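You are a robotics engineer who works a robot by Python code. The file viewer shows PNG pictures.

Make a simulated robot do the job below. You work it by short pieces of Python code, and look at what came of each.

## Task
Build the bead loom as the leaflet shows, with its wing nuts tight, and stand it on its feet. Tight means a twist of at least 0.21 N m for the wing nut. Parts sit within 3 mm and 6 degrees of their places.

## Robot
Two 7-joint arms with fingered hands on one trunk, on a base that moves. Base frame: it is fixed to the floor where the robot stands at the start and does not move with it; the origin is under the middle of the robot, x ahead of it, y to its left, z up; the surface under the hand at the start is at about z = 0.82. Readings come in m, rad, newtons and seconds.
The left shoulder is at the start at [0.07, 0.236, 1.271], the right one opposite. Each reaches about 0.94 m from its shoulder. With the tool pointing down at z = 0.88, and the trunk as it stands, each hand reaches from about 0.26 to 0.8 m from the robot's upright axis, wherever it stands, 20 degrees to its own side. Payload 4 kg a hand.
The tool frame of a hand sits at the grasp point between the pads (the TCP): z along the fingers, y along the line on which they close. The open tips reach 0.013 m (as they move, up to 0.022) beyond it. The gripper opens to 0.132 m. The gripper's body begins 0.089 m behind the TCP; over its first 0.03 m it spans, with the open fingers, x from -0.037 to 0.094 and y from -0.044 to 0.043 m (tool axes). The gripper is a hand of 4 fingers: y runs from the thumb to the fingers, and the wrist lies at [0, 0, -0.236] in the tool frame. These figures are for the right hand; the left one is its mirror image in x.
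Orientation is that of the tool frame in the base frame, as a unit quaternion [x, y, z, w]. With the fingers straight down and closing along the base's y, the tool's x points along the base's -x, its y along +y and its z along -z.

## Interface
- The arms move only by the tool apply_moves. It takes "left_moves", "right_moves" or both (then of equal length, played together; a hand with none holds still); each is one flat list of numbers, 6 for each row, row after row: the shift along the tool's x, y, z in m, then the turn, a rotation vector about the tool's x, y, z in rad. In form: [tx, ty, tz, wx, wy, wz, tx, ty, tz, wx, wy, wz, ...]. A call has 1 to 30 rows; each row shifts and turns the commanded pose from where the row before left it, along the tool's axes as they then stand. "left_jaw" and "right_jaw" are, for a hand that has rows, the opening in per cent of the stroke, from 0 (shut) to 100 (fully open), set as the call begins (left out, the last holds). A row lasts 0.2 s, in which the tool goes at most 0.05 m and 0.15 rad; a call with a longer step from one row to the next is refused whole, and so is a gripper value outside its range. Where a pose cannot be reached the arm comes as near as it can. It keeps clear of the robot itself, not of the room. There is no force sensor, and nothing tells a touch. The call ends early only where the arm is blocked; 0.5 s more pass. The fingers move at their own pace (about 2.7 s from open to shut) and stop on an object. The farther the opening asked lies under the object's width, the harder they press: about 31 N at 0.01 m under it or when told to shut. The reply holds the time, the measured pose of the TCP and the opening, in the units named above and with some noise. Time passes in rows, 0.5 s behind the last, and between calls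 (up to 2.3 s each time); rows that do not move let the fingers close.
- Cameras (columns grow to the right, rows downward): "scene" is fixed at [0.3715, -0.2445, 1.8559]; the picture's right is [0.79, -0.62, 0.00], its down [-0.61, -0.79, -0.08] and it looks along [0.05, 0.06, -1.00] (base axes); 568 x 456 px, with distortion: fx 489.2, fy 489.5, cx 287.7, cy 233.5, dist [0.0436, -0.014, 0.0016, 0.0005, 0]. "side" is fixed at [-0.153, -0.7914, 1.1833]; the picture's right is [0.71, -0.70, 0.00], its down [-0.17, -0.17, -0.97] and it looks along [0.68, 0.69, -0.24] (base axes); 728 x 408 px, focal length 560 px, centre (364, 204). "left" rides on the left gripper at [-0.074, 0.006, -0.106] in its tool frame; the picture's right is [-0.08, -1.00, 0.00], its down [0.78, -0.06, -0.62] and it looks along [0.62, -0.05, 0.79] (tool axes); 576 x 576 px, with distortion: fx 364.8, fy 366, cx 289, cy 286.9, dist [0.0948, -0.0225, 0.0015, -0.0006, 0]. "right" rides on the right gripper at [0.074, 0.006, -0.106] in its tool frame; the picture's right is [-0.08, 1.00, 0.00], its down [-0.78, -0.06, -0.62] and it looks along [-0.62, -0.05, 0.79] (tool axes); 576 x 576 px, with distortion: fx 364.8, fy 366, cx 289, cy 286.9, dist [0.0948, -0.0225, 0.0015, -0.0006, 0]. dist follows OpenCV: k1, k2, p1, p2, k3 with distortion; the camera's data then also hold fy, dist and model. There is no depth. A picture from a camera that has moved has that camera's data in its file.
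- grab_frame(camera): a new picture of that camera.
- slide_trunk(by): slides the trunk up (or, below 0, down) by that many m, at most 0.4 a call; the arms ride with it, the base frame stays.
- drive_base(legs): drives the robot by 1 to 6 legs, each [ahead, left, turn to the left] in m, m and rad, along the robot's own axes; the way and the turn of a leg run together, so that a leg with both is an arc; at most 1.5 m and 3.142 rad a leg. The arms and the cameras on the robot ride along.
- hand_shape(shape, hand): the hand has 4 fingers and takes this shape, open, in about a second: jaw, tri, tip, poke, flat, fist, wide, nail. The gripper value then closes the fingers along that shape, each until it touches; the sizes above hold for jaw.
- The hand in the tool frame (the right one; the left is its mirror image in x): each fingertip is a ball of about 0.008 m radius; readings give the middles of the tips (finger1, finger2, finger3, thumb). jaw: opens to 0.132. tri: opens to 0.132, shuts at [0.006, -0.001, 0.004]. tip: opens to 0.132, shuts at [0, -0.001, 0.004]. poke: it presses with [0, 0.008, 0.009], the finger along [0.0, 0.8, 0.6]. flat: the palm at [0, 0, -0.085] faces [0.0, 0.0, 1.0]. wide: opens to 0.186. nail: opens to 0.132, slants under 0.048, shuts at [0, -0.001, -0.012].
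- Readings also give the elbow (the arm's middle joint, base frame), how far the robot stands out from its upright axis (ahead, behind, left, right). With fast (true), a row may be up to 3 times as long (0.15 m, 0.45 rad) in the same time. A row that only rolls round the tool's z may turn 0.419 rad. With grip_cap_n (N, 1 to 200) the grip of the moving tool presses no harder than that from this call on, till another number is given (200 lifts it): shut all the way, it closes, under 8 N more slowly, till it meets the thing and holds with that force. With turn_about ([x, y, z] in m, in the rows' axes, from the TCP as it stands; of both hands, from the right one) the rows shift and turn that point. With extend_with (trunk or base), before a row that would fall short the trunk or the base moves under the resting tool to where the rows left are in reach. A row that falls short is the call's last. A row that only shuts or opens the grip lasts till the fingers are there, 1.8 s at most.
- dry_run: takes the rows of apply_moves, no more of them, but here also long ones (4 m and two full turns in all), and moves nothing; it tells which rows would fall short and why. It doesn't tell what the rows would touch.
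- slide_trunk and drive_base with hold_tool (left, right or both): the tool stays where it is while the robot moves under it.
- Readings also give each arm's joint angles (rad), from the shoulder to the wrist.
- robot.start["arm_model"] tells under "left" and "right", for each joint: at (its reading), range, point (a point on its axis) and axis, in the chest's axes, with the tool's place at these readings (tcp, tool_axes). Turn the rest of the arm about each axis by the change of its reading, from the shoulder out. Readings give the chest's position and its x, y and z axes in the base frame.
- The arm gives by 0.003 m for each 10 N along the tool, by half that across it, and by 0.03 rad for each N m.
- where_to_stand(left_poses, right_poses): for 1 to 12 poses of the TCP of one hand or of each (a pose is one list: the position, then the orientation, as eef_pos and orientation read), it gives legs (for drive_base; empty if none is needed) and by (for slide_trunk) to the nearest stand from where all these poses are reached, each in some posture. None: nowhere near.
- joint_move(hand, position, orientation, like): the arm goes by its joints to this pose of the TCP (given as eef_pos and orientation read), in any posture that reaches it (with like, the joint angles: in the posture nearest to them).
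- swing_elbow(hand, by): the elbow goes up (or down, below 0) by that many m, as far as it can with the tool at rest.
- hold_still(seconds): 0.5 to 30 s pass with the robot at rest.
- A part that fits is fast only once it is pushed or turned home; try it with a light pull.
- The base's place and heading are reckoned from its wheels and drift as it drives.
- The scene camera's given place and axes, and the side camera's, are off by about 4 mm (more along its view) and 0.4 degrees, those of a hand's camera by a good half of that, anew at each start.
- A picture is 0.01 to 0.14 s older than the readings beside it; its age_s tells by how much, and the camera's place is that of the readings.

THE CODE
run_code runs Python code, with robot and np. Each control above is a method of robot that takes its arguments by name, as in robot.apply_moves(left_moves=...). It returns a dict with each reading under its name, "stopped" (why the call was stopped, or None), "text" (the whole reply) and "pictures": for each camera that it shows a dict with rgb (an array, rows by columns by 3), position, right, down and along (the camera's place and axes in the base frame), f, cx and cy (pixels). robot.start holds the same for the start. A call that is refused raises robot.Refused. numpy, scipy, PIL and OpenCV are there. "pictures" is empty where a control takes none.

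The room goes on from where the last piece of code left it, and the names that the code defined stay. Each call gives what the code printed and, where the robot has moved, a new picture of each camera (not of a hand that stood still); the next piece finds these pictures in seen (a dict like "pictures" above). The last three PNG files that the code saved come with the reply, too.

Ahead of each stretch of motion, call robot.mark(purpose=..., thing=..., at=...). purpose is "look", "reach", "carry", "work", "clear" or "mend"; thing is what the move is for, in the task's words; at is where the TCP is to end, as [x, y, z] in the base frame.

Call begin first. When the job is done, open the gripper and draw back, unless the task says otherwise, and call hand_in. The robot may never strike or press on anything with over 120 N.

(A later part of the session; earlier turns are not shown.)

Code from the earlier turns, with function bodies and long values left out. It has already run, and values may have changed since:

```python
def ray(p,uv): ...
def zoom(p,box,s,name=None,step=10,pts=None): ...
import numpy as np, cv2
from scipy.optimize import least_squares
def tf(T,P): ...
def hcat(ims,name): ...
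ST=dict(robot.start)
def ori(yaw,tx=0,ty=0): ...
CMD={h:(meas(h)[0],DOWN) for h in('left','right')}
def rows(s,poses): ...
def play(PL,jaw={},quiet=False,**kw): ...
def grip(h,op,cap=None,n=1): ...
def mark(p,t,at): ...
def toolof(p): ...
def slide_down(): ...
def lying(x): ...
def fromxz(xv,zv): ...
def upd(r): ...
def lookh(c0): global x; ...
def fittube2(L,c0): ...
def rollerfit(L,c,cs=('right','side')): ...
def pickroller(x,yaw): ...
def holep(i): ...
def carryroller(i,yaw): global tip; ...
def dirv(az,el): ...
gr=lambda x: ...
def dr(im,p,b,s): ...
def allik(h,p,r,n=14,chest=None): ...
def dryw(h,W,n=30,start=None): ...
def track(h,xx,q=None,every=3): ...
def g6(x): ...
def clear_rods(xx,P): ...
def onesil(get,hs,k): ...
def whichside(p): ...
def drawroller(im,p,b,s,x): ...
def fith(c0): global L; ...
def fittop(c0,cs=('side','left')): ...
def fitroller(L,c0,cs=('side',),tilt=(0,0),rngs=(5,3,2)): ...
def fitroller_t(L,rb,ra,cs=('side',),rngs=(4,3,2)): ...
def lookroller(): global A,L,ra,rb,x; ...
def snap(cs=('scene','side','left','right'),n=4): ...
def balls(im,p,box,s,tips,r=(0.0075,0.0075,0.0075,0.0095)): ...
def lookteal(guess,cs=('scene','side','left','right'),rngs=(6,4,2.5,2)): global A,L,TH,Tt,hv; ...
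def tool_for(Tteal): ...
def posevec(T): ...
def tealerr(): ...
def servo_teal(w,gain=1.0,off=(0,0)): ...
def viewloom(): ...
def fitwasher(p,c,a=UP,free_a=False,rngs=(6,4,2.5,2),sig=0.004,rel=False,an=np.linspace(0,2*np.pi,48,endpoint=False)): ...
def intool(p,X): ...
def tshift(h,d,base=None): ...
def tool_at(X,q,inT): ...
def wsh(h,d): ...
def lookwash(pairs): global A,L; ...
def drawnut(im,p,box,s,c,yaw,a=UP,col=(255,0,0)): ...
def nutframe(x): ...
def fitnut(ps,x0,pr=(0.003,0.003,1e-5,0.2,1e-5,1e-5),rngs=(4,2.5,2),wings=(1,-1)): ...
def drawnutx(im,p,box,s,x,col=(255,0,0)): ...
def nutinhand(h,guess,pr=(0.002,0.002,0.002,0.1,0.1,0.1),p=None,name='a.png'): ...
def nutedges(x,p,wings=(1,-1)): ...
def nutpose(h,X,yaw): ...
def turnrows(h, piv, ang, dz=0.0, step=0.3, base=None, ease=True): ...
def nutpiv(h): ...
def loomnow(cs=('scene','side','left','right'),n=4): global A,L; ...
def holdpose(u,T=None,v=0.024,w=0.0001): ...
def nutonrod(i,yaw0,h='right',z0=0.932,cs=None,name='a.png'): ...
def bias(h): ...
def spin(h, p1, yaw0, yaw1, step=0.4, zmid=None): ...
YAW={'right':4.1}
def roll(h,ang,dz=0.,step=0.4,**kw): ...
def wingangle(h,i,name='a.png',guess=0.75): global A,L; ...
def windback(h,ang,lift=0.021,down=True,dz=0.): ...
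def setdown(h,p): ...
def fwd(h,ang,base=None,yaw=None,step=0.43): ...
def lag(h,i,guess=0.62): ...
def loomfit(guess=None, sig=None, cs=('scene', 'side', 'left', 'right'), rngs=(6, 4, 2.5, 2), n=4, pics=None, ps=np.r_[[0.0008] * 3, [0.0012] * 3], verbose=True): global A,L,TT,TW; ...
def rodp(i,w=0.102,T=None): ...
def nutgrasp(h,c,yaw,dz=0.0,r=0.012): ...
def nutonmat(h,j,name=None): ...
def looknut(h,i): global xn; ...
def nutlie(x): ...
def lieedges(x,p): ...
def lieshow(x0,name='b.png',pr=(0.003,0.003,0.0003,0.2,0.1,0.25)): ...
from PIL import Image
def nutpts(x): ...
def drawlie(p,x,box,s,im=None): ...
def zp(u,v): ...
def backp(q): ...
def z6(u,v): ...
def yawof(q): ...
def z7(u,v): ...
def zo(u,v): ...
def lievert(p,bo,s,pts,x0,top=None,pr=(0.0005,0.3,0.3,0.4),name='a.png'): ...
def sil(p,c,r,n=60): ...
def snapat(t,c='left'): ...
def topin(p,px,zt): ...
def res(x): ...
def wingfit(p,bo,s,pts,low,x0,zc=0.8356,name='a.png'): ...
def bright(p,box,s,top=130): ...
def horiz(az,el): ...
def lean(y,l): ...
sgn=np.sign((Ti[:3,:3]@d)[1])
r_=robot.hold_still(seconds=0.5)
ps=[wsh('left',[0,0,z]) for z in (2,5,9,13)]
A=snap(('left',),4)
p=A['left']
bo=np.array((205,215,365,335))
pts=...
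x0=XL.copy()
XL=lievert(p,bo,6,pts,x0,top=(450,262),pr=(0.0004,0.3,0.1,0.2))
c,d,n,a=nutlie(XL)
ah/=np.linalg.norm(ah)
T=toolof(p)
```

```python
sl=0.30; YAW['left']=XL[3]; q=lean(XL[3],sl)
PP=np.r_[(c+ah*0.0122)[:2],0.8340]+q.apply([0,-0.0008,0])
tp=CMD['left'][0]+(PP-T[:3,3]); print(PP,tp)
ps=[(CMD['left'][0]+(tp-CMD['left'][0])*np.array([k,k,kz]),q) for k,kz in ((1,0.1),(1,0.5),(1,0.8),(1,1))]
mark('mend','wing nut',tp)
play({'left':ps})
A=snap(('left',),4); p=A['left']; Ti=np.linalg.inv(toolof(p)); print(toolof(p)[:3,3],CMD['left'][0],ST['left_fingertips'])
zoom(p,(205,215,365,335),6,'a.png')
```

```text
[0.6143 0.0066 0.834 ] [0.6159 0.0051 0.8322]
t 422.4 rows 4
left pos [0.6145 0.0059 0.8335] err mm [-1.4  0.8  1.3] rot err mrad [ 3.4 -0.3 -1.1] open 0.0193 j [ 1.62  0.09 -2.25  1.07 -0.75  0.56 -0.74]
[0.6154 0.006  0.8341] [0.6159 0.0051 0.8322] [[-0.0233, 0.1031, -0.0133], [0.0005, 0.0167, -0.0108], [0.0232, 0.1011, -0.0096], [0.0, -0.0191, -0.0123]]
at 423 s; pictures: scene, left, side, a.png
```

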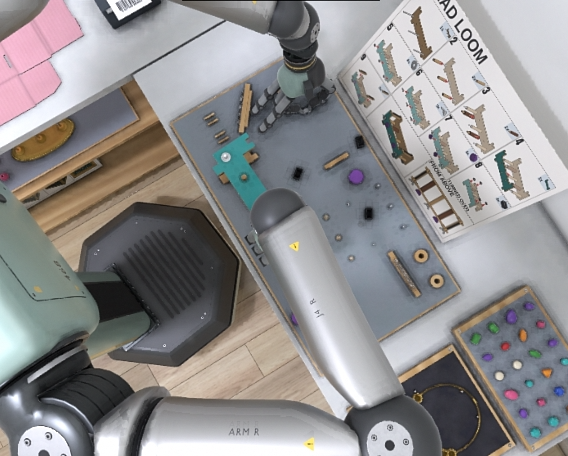

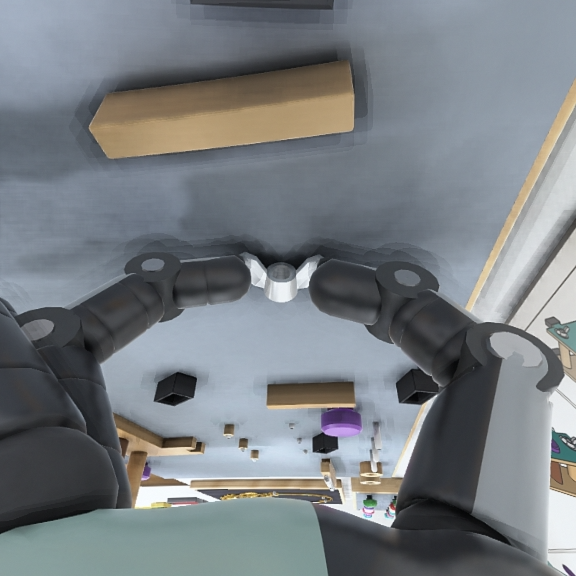

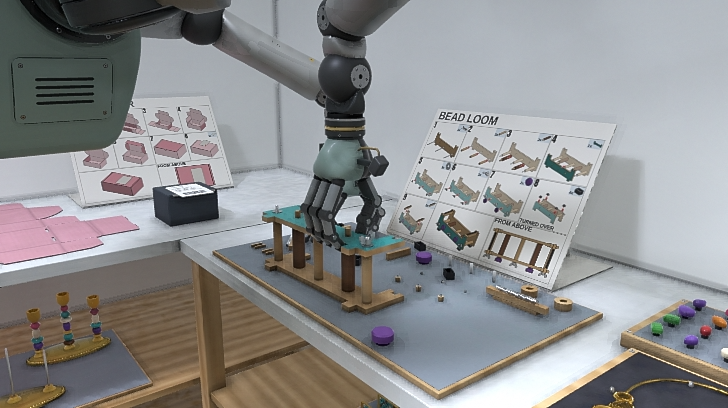

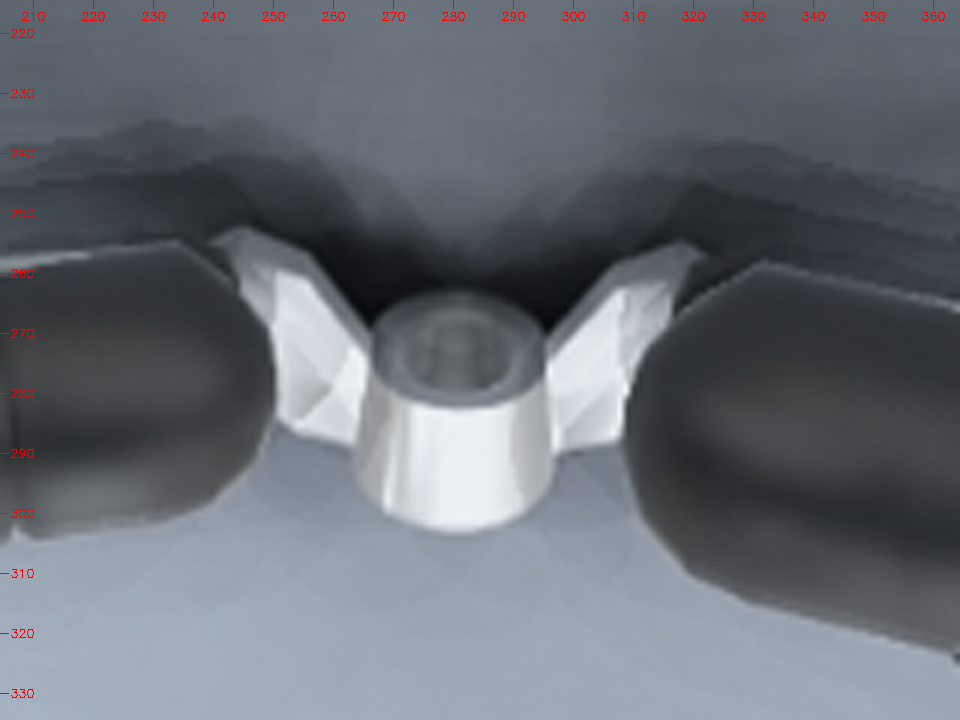

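```python
pts={(sgn*12.7,16.2):(233,252),(sgn*8.7,14.4):(277,272),(sgn*10.3,2.2):(290,432),(-sgn*8.7,14.4):(618,288),(-sgn*12.7,16.2):(675,272),(-sgn*10.3,2.2):(618,440)}
x0=XL.copy(); x0[2]=0.8362; x0[5]=0; x0[4]=0.3
XL=lievert(p,bo,6,pts,x0,top=(457,352),pr=(0.001,0.3,0.3,0.2))
c,d,n,a=nutlie(XL)
for s_ in (1,-1):
    for k in ((16,9.5),(15.6,14.6)): X=c+s_*sgn*k[0]*d*0.001+k[1]*a*0.001; print(s_,k,tf(Ti,X).round(4),X[2].round(4))
```

```text
[ 0.6128 -0.0029  0.8374  1.3027  0.1788 -0.0302] 3.8 base [ 0.0097 -0.0005 -0.0004] axis [-0.991  0.071 -0.116] wing [0.065 0.997 0.051]
1 (16, 9.5) [ 0.0014  0.0161 -0.0007] 0.8352
1 (15.6, 14.6) [-0.0037  0.0161 -0.0013] 0.8343
-1 (16, 9.5) [-0.0007 -0.0158 -0.0023] 0.8362
-1 (15.6, 14.6) [-0.0058 -0.015  -0.0029] 0.8352
at 423 s; pictures: a.png
```

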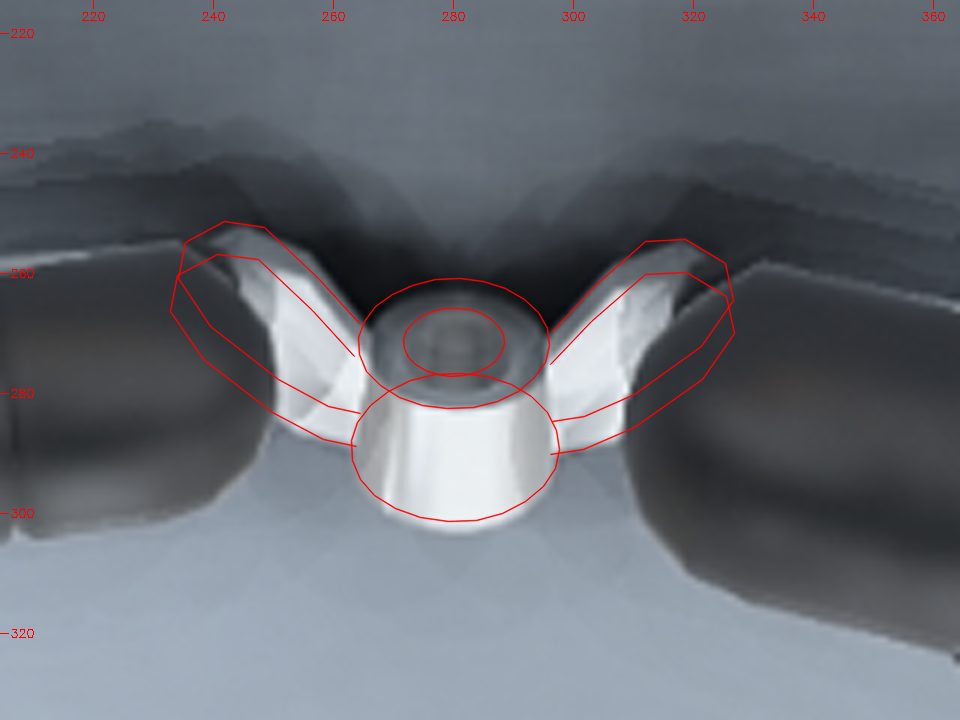

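```python
tg=wsh('left',[0,0,-2.2])
mark('mend','wing nut',tg[0])
play({'left':[tg]})
A=snap(('left',),2); im0=zoom(A['left'],(205,225,365,325),6,None,10)
b=CMD['left']
ps=[wsh('left',[0,0,z]) for z in (0,-0.3,-1.5,-3.0)]
play({'left':ps},{'left':0.033})
A=snap(('left',),4); p=A['left']; Ti=np.linalg.inv(toolof(p)); print(toolof(p)[:3,3],CMD['left'][0],ST['left_fingertips'])
Image.fromarray(np.vstack([im0,zoom(p,(205,225,365,325),6,None,10)])).save('a.png')
```

```text
t 423.4 rows 1
left pos [0.615  0.0076 0.8329] err mm [-0.9  2.5  2.9] rot err mrad [ 2.9 -3.1 -0.7] open 0.0199 j [ 1.62  0.09 -2.25  1.06 -0.75  0.56 -0.74]
t 425.3 rows 4
left pos [0.6157 0.0067 0.829 ] err mm [-0.2  1.6  2. ] rot err mrad [9.9 4.7 0.6] open 0.0334 j [ 1.61  0.08 -2.25  1.05 -0.75  0.56 -0.74]
[0.6149 0.0056 0.8281] [0.6159 0.0051 0.827 ] [[-0.0225, 0.1045, -0.0144], [-0.0002, 0.0256, -0.0105], [0.0232, 0.1011, -0.0096], [-0.0004, -0.0264, -0.0127]]
at 425 s; pictures: scene, right, left, side, a.png
```

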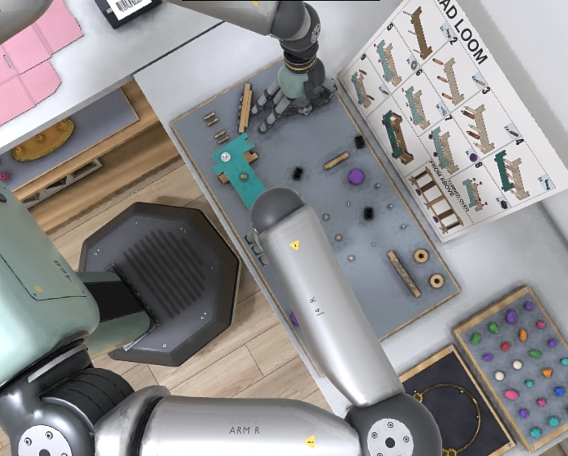

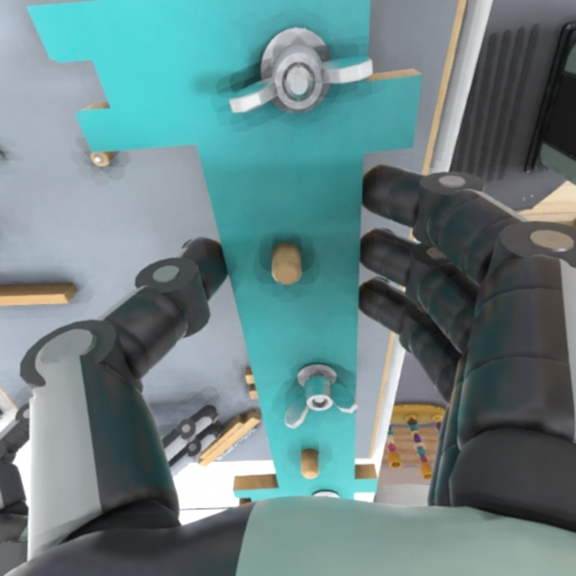

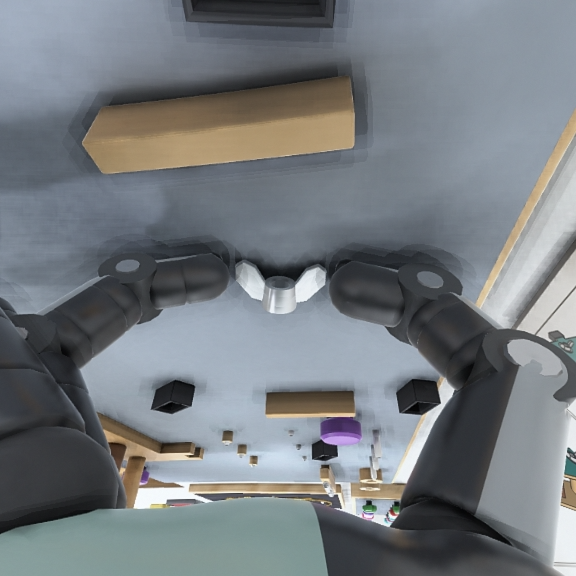

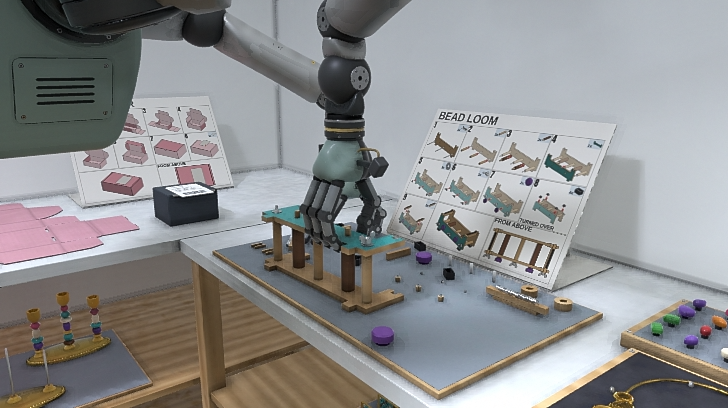

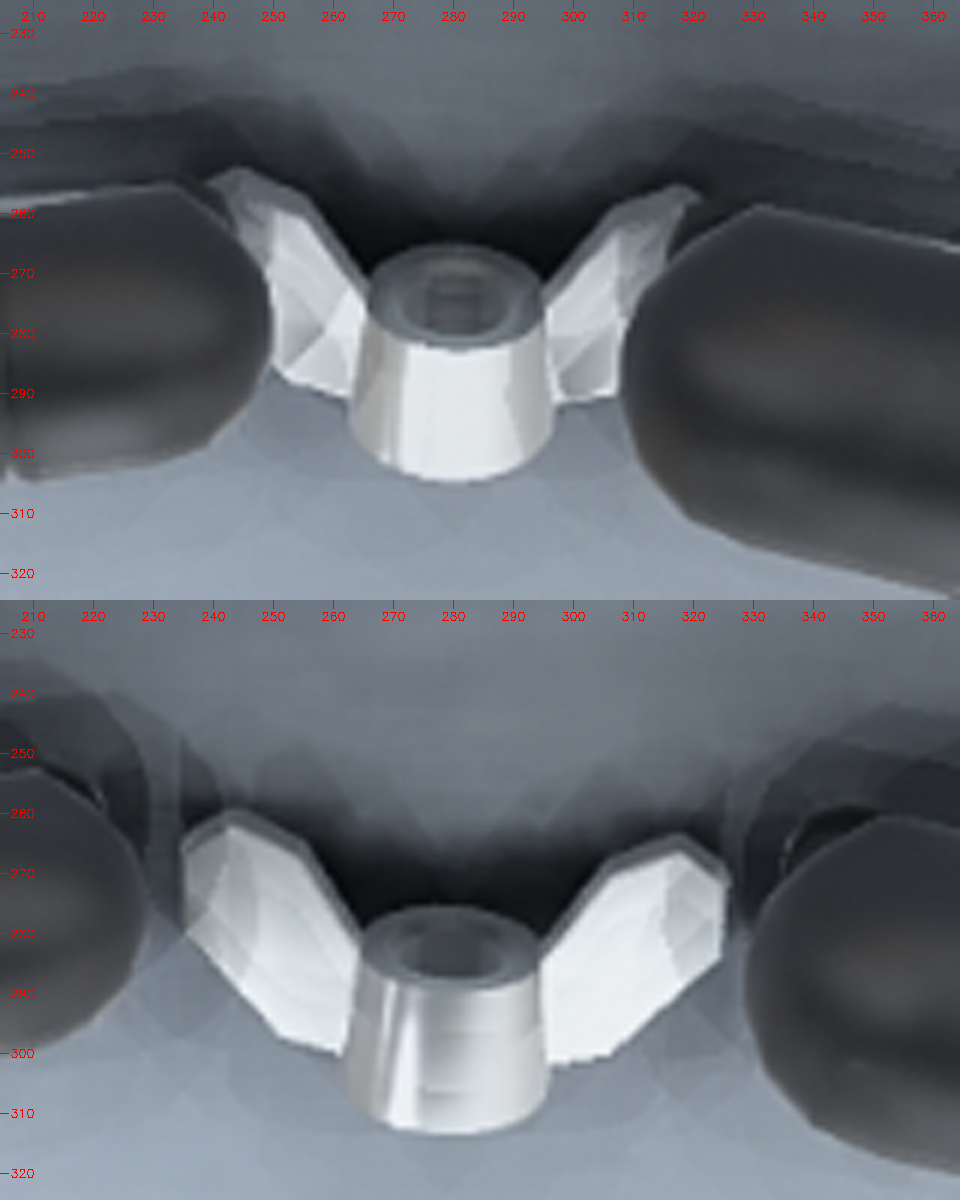

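```python
bo=np.array((205,225,365,325))
pts={(sgn*15.6,14.6):(183,262),(sgn*12.7,16.2):(227,223),(sgn*8.7,14.4):(300,260),(sgn*16,9.5):(187,332),(sgn*10.3,2.2):(280,435),(-sgn*8.7,14.4):(610,268),(-sgn*12.7,16.2):(680,248),(-sgn*15.6,14.6):(724,285),(-sgn*16,9.5):(720,355),(-sgn*10.3,2.2):(610,455)}
x0=XL.copy(); x0[2]=0.8376; x0[5]=0; x0[4]=0.47; x0[3]=1.23
XL=lievert(p,bo,6,pts,x0,top=(452,350),pr=(0.001,0.3,0.2,0.2))
c,d,n,a=nutlie(XL)
for s_ in (1,-1):
    for k in ((16,9.5),(15.6,14.6)): X=c+s_*sgn*k[0]*d*0.001+k[1]*a*0.001; print(s_,k,tf(Ti,X).round(4),X[2].round(4))
```

```text
[ 0.6117 -0.0045  0.8365  1.2695  0.4404 -0.0065] 1.58 base [ 0.0125 -0.0003 -0.005 ] axis [-0.989  0.033  0.147] wing [0.036 0.999 0.023]
1 (16, 9.5) [ 0.0037  0.016  -0.0033] 0.8324
1 (15.6, 14.6) [-0.0014  0.0158 -0.0025] 0.8302
-1 (16, 9.5) [ 0.0025 -0.0159 -0.004 ] 0.8326
-1 (15.6, 14.6) [-0.0025 -0.0154 -0.0032] 0.8304
at 425 s; pictures: a.png
```

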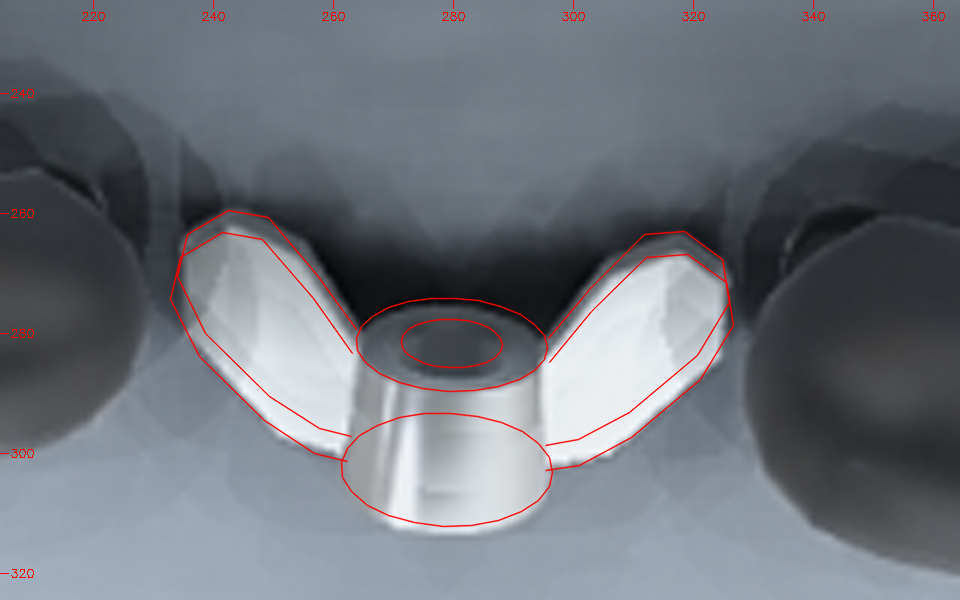

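```python
e_=-np.array([np.cos(XL[3]),np.sin(XL[3]),0])
tg=(CMD['left'][0]+e_*0.0014+[0,0,0.0003],CMD['left'][1])
mark('mend','wing nut',tg[0])
play({'left':[tg]})
grip('left',0.017,7)
A=snap(('left',),3); p=A['left']
zoom(p,(205,225,365,325),6,'a.png')
```

```text
t 426.0 rows 1
left pos [0.6152 0.0064 0.8295] err mm [-0.2  2.6  2.2] rot err mrad [10.3  7.  -2.5] open 0.0333 j [ 1.61  0.08 -2.25  1.05 -0.75  0.57 -0.74]
t 427.1 rows 1
left pos [0.6154 0.0076 0.8299] err mm [-0.   3.8  2.6] rot err mrad [ 6.6  2.  -1.6] open 0.0247 j [ 1.61  0.08 -2.25  1.06 -0.75  0.56 -0.74]
[[-0.0242  0.1038 -0.0133]
 [ 0.0004  0.0194 -0.01  ]
 [ 0.0222  0.0996 -0.01  ]
 [ 0.0002 -0.0229 -0.0116]]
at 427 s; pictures: scene, left, side, a.png
```

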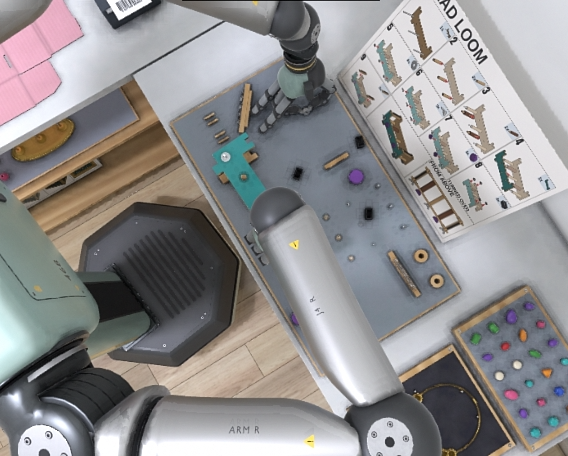

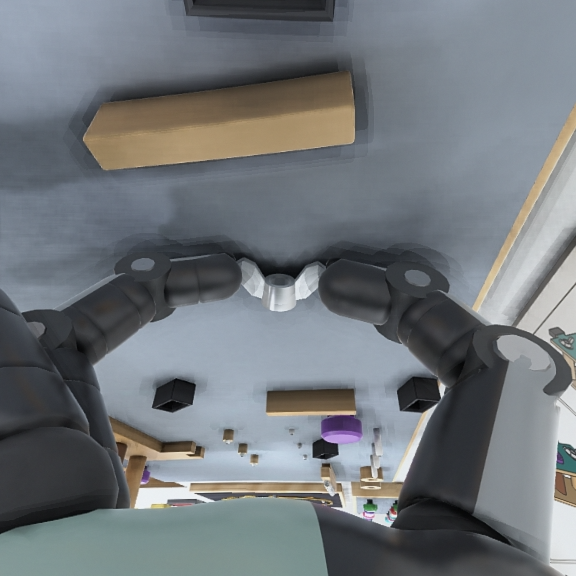

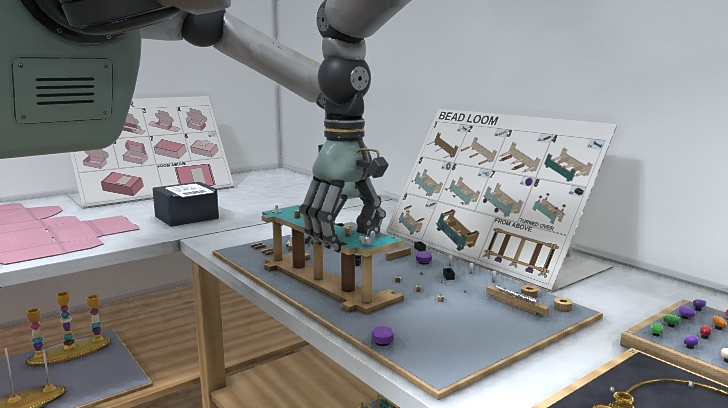

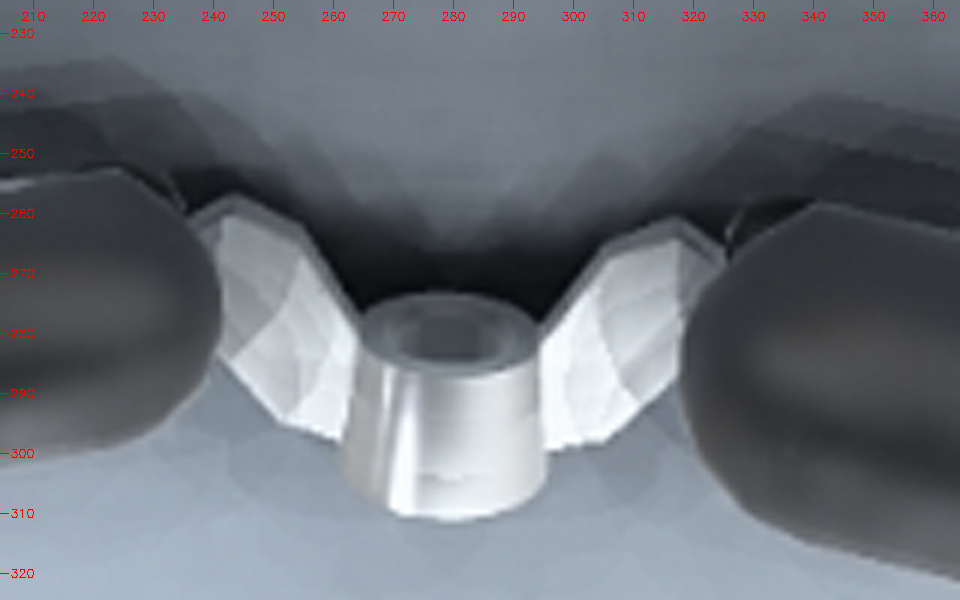

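```python
ps=[wsh('left',[0,0,z]) for z in (1,3,7,12)]
mark('mend','wing nut',ps[-1][0])
play({'left':ps})
print(ST['left_fingertips'])
A=snap(('left',),3); p=A['left']
zoom(p,(205,215,365,335),6,'a.png')
```

```text
t 428.4 rows 4
left pos [0.6137 0.0057 0.8416] err mm [-1.7  1.9  2.3] rot err mrad [ 5.   0.8 -1.4] open 0.0202 j [ 1.63  0.09 -2.24  1.08 -0.76  0.56 -0.73]
[[-0.023, 0.0921, -0.0029], [0.0002, 0.0145, -0.0124], [0.0229, 0.0836, 0.0007], [-0.0002, -0.0202, -0.0136]]
at 428 s; pictures: scene, left, side, a.png
```

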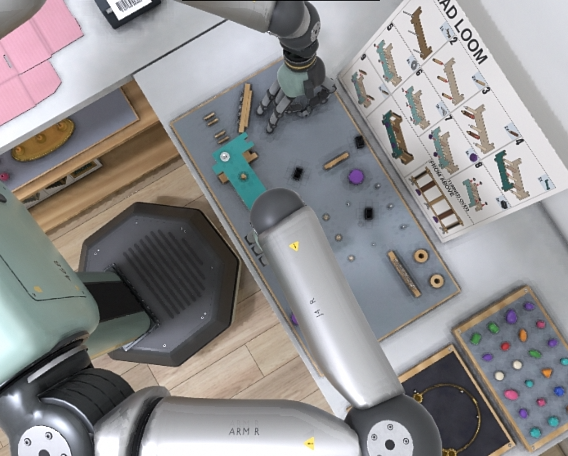

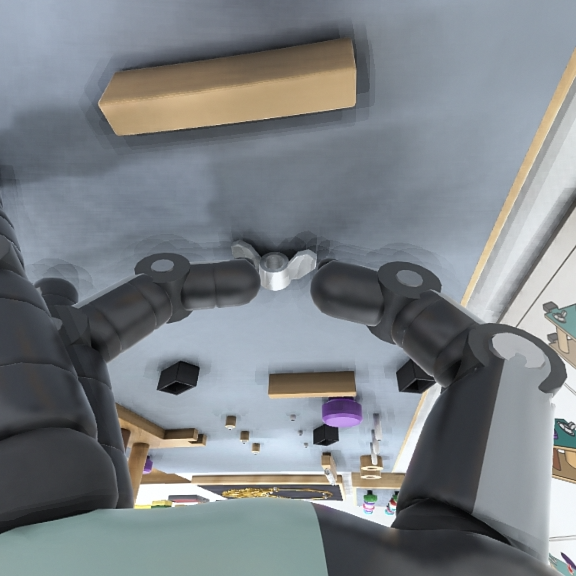

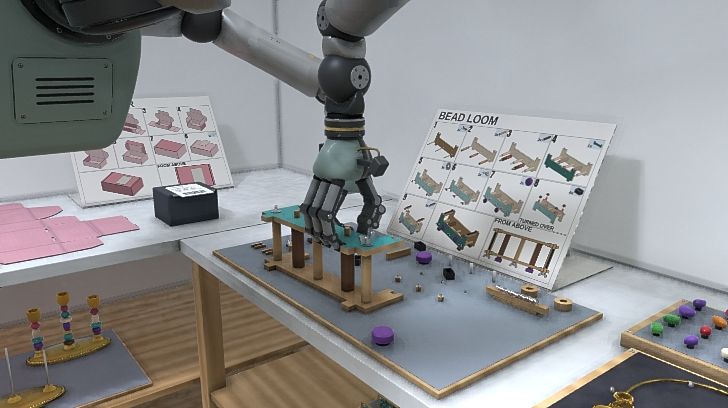

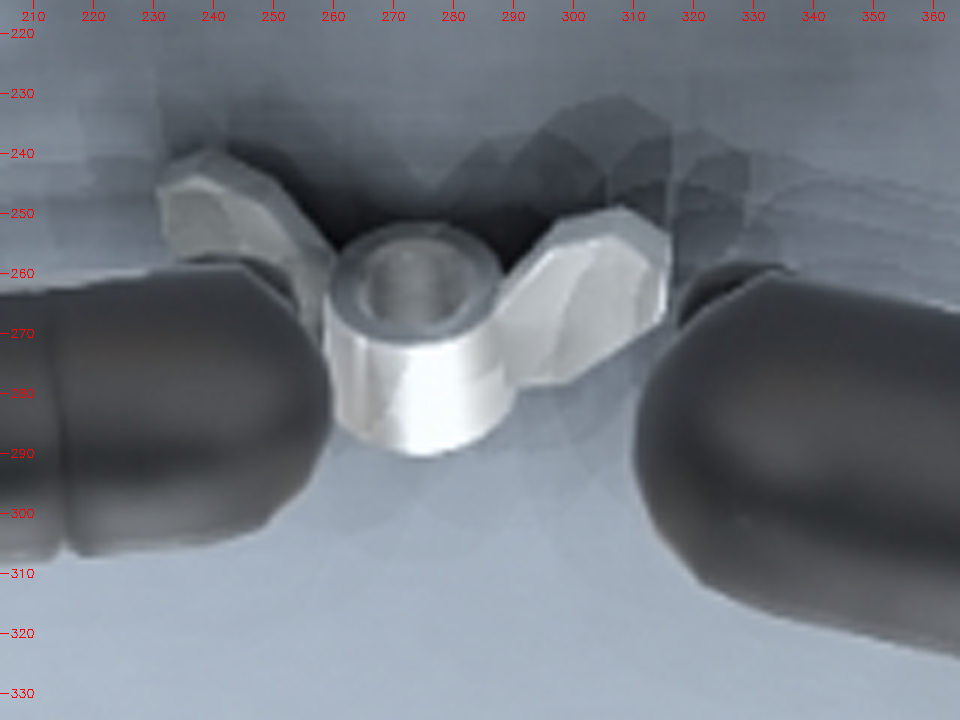

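```python
A=snap(('left',),8); p=A['left']
zoom(p,(440,120,576,340),5,'a.png')
p2=snapat(399.5); zoom(p2,(330,230,440,370),7,'b.png')
p3=snapat(402.7); zoom(p3,(470,120,576,290),6,'c.png')
```

```text
at 428 s; pictures: a.png, b.png, c.png
```

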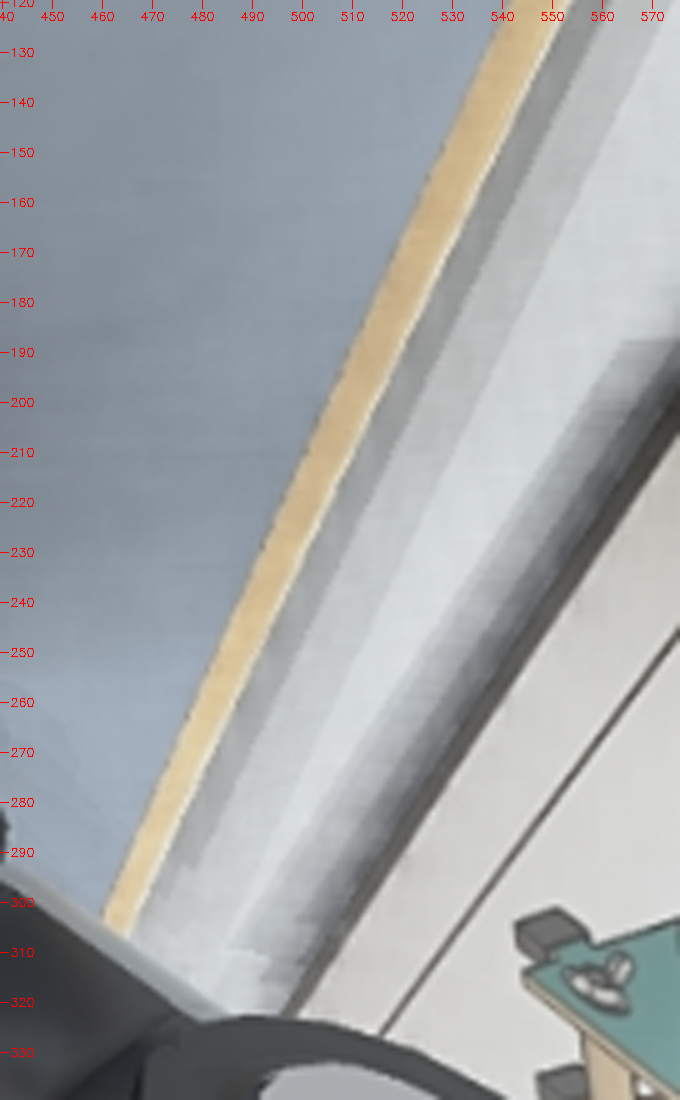

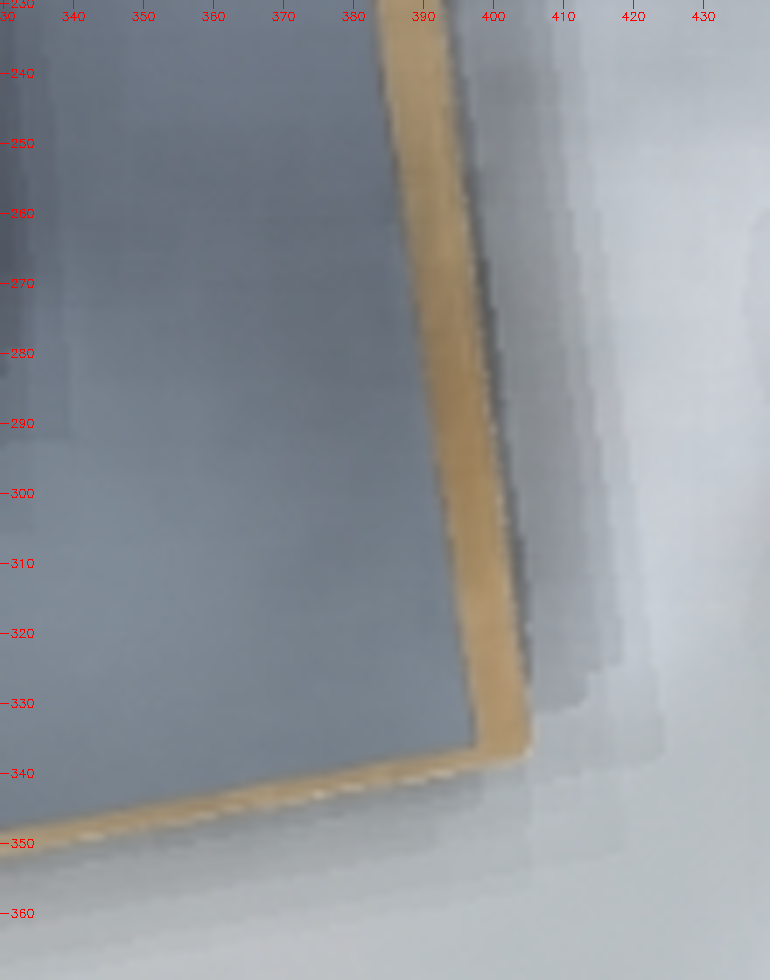

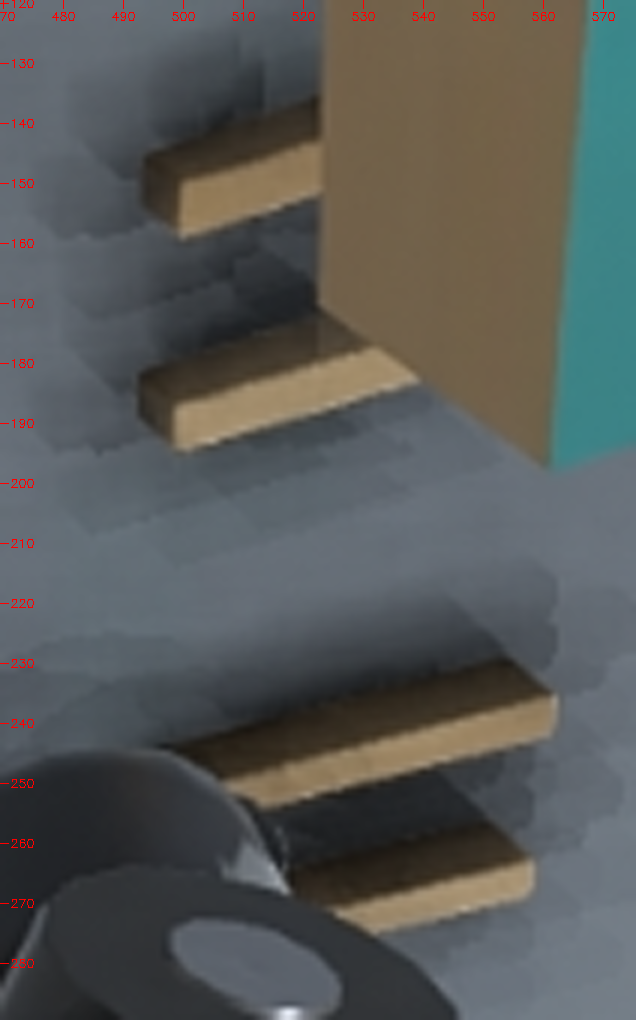

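```python
bo=np.array((205,215,365,335)); Ti=np.linalg.inv(toolof(p)); zoom(p,bo,6,'b.png')
pts={(sgn*15.6,14.6):(158,193),(sgn*12.7,16.2):(207,173),(sgn*8.7,14.4):(272,208),(sgn*16,9.5):(165,245),(-sgn*8.7,14.4):(555,243),(-sgn*12.7,16.2):(618,233),(-sgn*15.6,14.6):(660,262),(-sgn*16,9.5):(660,322),(-sgn*10.3,2.2):(565,383)}
x0=XL.copy(); x0[2]=0.8354; x0[5]=-0.19; x0[4]=0.09
XL=lievert(p,bo,6,pts,x0,top=(413,283),pr=(0.0004,0.3,0.05,0.2))
```

```text
[ 0.6066 -0.0078  0.8351  1.2849  0.1198 -0.1606] 1.05 base [0.0111 0.0021 0.0087] axis [-0.983  0.056 -0.174] wing [0.025 0.984 0.176]
at 428 s; pictures: b.png, a.png
```

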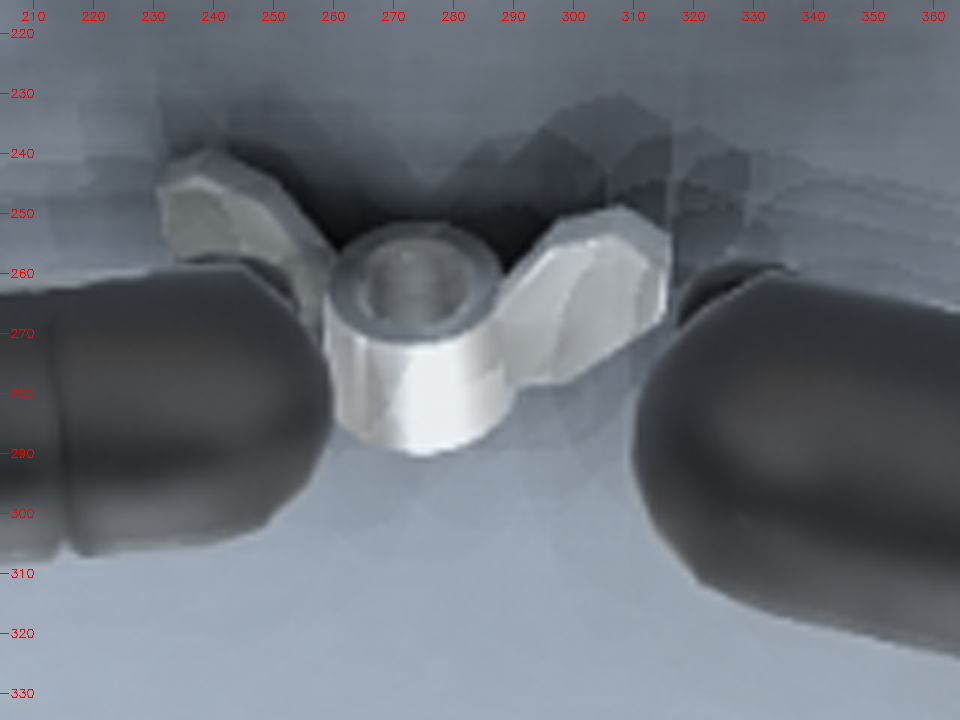

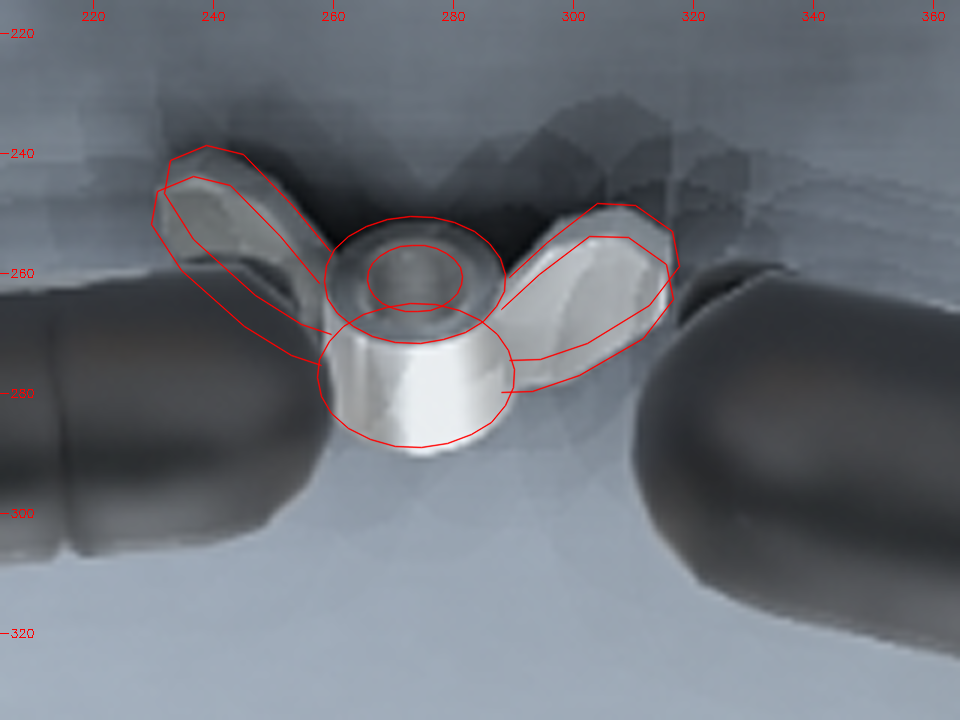

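```python
c,d,n,a=nutlie(XL); ah=np.array([a[0],a[1],0]); ah/=np.linalg.norm(ah)
y0=YAW['left']; y1=XL[3]-np.pi/2; TH=np.array([-0.0008,-0.0755,0.0035]); bl=np.array([-0.0012,0.0018,0.0014])
tg=tool_at(np.r_[(c+ah*0.003)[:2],0.8547+0.008-0.0035]-bl,ori(y1),TH); p0=CMD['left'][0]; print(tg[0])
n=14; w_=np.ones(n); w_[0]=0.2; w_[1]=0.6; w_[-1]=0.3; w_[-2]=0.6; f=np.cumsum(w_)/w_.sum()
zs=[0.852,0.868,0.878]+[0.882]*7+[0.879,0.873,0.866,tg[0][2]]
ps=[(np.r_[(p0+(tg[0]-p0)*k)[:2],z],lean(y0+(y1-y0)*k,sl*max(0,1-k*2.2))) for k,z in zip(f,zs)]
r_=robot.dry_run(left_moves=[float(z) for z in rows(CMD['left'],ps+[(tg[0]-ah*0.022-[0,0,0.012],tg[1])]).ravel()]); print(r_['text'])
assert 'every row' in r_['text']
mark('mend','wing nut',tg[0])
play({'left':ps},{'left':0.132},fast=True); YAW['left']=y1
A=snap(('left',),6); p=A['left']; Ti=np.linalg.inv(toolof(p)); print(toolof(p)[:3,3],CMD['left'][0],tf(Ti,XL[:3]).round(4),ST['left_fingertips'])
bo=np.array((410,185,530,315)); hcat([zoom(p,bo,7,None,20),drawlie(p,XL,bo,7)],'a.png')
```

```text
[0.6292 0.066  0.8613]
every row is in reach
left fingertips at the last pose, as now bent (base frame): [[0.67, 0.128, 0.853], [0.626, 0.06, 0.862], [0.624, 0.134, 0.849], [0.616, 0.027, 0.863]]
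t 431.8 rows 14
left pos [0.6276 0.0676 0.8633] err mm [-1.6  1.6  2. ] rot err mrad [ 2.3  1.7 -1. ] open 0.1322 j [ 1.7   0.07 -2.22  1.11 -1.03  0.38 -2.32]
[0.6271 0.0655 0.8626] [0.6292 0.066  0.8613] [-0.0011 -0.0762  0.0273] [[-0.0229, 0.1011, -0.0108], [0.0002, 0.0741, 0.0052], [0.023, 0.1019, -0.0122], [-0.0001, -0.0762, 0.0041]]
at 432 s; pictures: scene, left, side, a.png
```

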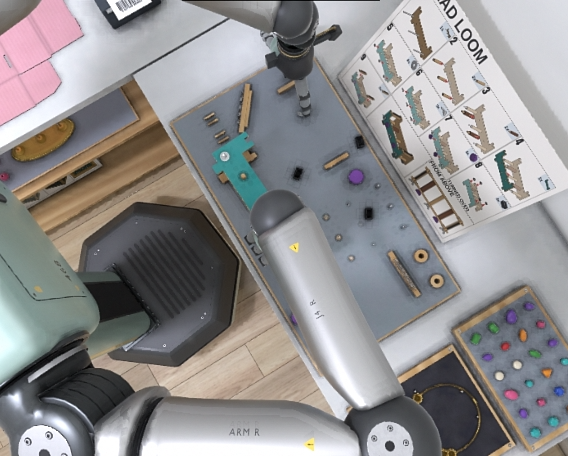

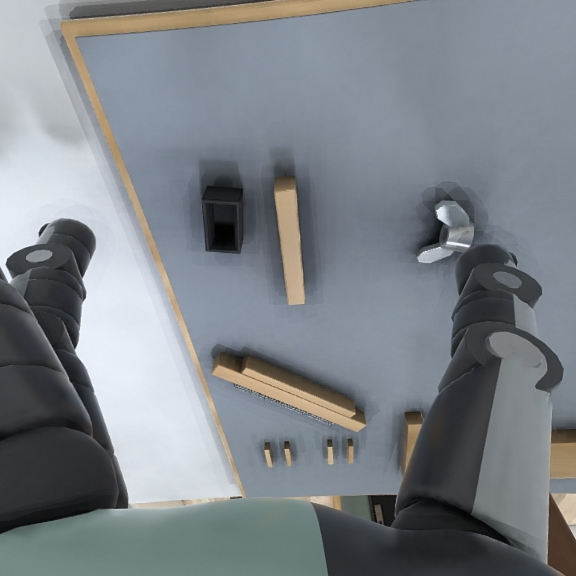

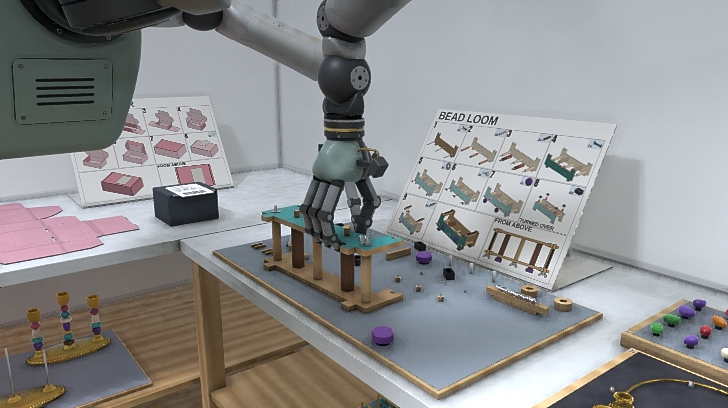

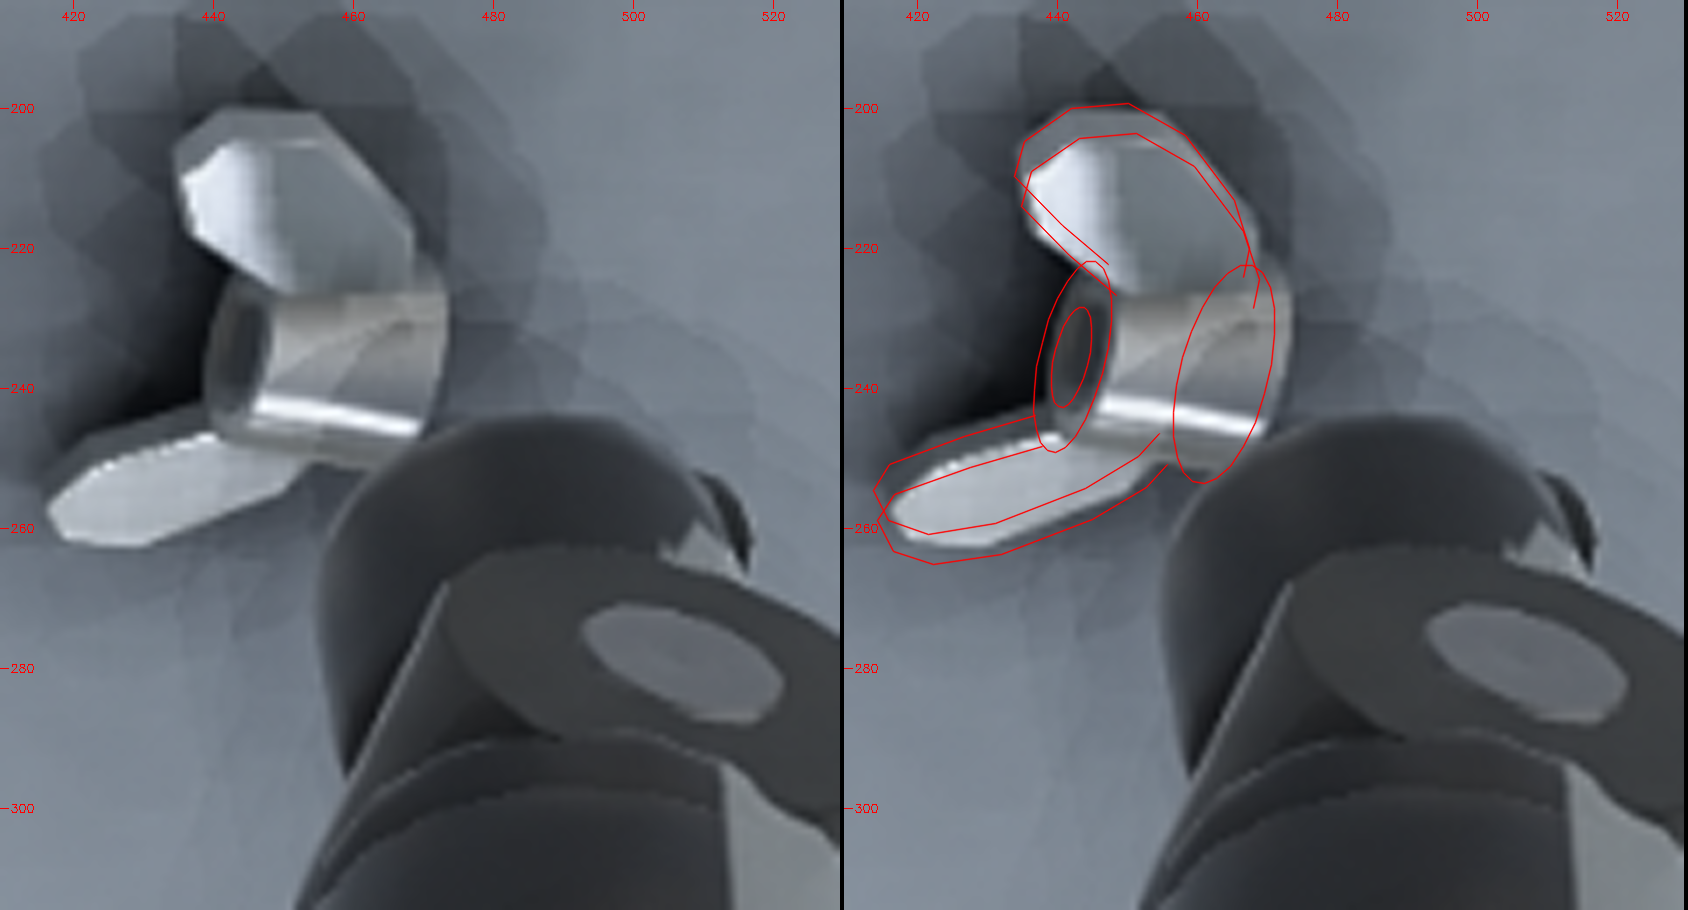

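```python
c,d,n,a=nutlie(XL); sg_=np.sign((Ti[:3,:3]@d)[0]); print(sg_)
u=-sg_
pts={(u*15.6,14.6):(232,145),(u*12.7,16.2):(180,180),(u*8.7,14.4):(192,232),(u*16,9.5):(318,145),(u*10.3,2.2):(412,247),(-u*8.7,14.4):(97,467),(-u*12.7,16.2):(47,507),(-u*15.6,14.6):(70,543),(-u*16,9.5):(138,547),(-u*10.3,2.2):(283,492)}
XL=lievert(p,bo,7,pts,XL,top=(237,352),pr=(0.0004,0.3,0.05,0.2))
T=toolof(p); S_=np.array([(455,270),(456.5,260),(463,251.5),(472,246),(482,244),(493,244),(503,248)],float)
for z in (0.004,0.002,0.0):
    def res(x):
        cc=tf(T,[x[0],x[1],z]); o=p['position']; return [np.linalg.norm(np.cross(cc-o,ray(p,q)/np.linalg.norm(ray(p,q))))-x[2] for q in S_]
    s_=least_squares(lambda x:np.array(res(x))*1000,[0,-0.075,0.0095],x_scale=0.001); print(z,s_.x.round(4),s_.fun.round(2))
```

```text
1.0
[ 0.6073 -0.0084  0.835   1.3259  0.1251 -0.202 ] 1.76 base [-0.0019 -0.0766  0.0275] axis [0.04  0.991 0.127] wing [ 0.977 -0.065  0.203]
0.004 [-0.0017 -0.0743  0.0093] [-0.1   0.12  0.07  0.01 -0.18  0.04  0.05]
0.002 [-0.003  -0.0729  0.0092] [-0.1   0.11  0.07  0.01 -0.18  0.04  0.05]
0.0 [-0.0043 -0.0715  0.009 ] [-0.1   0.11  0.07  0.01 -0.18  0.04  0.05]
at 432 s; pictures: a.png
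```

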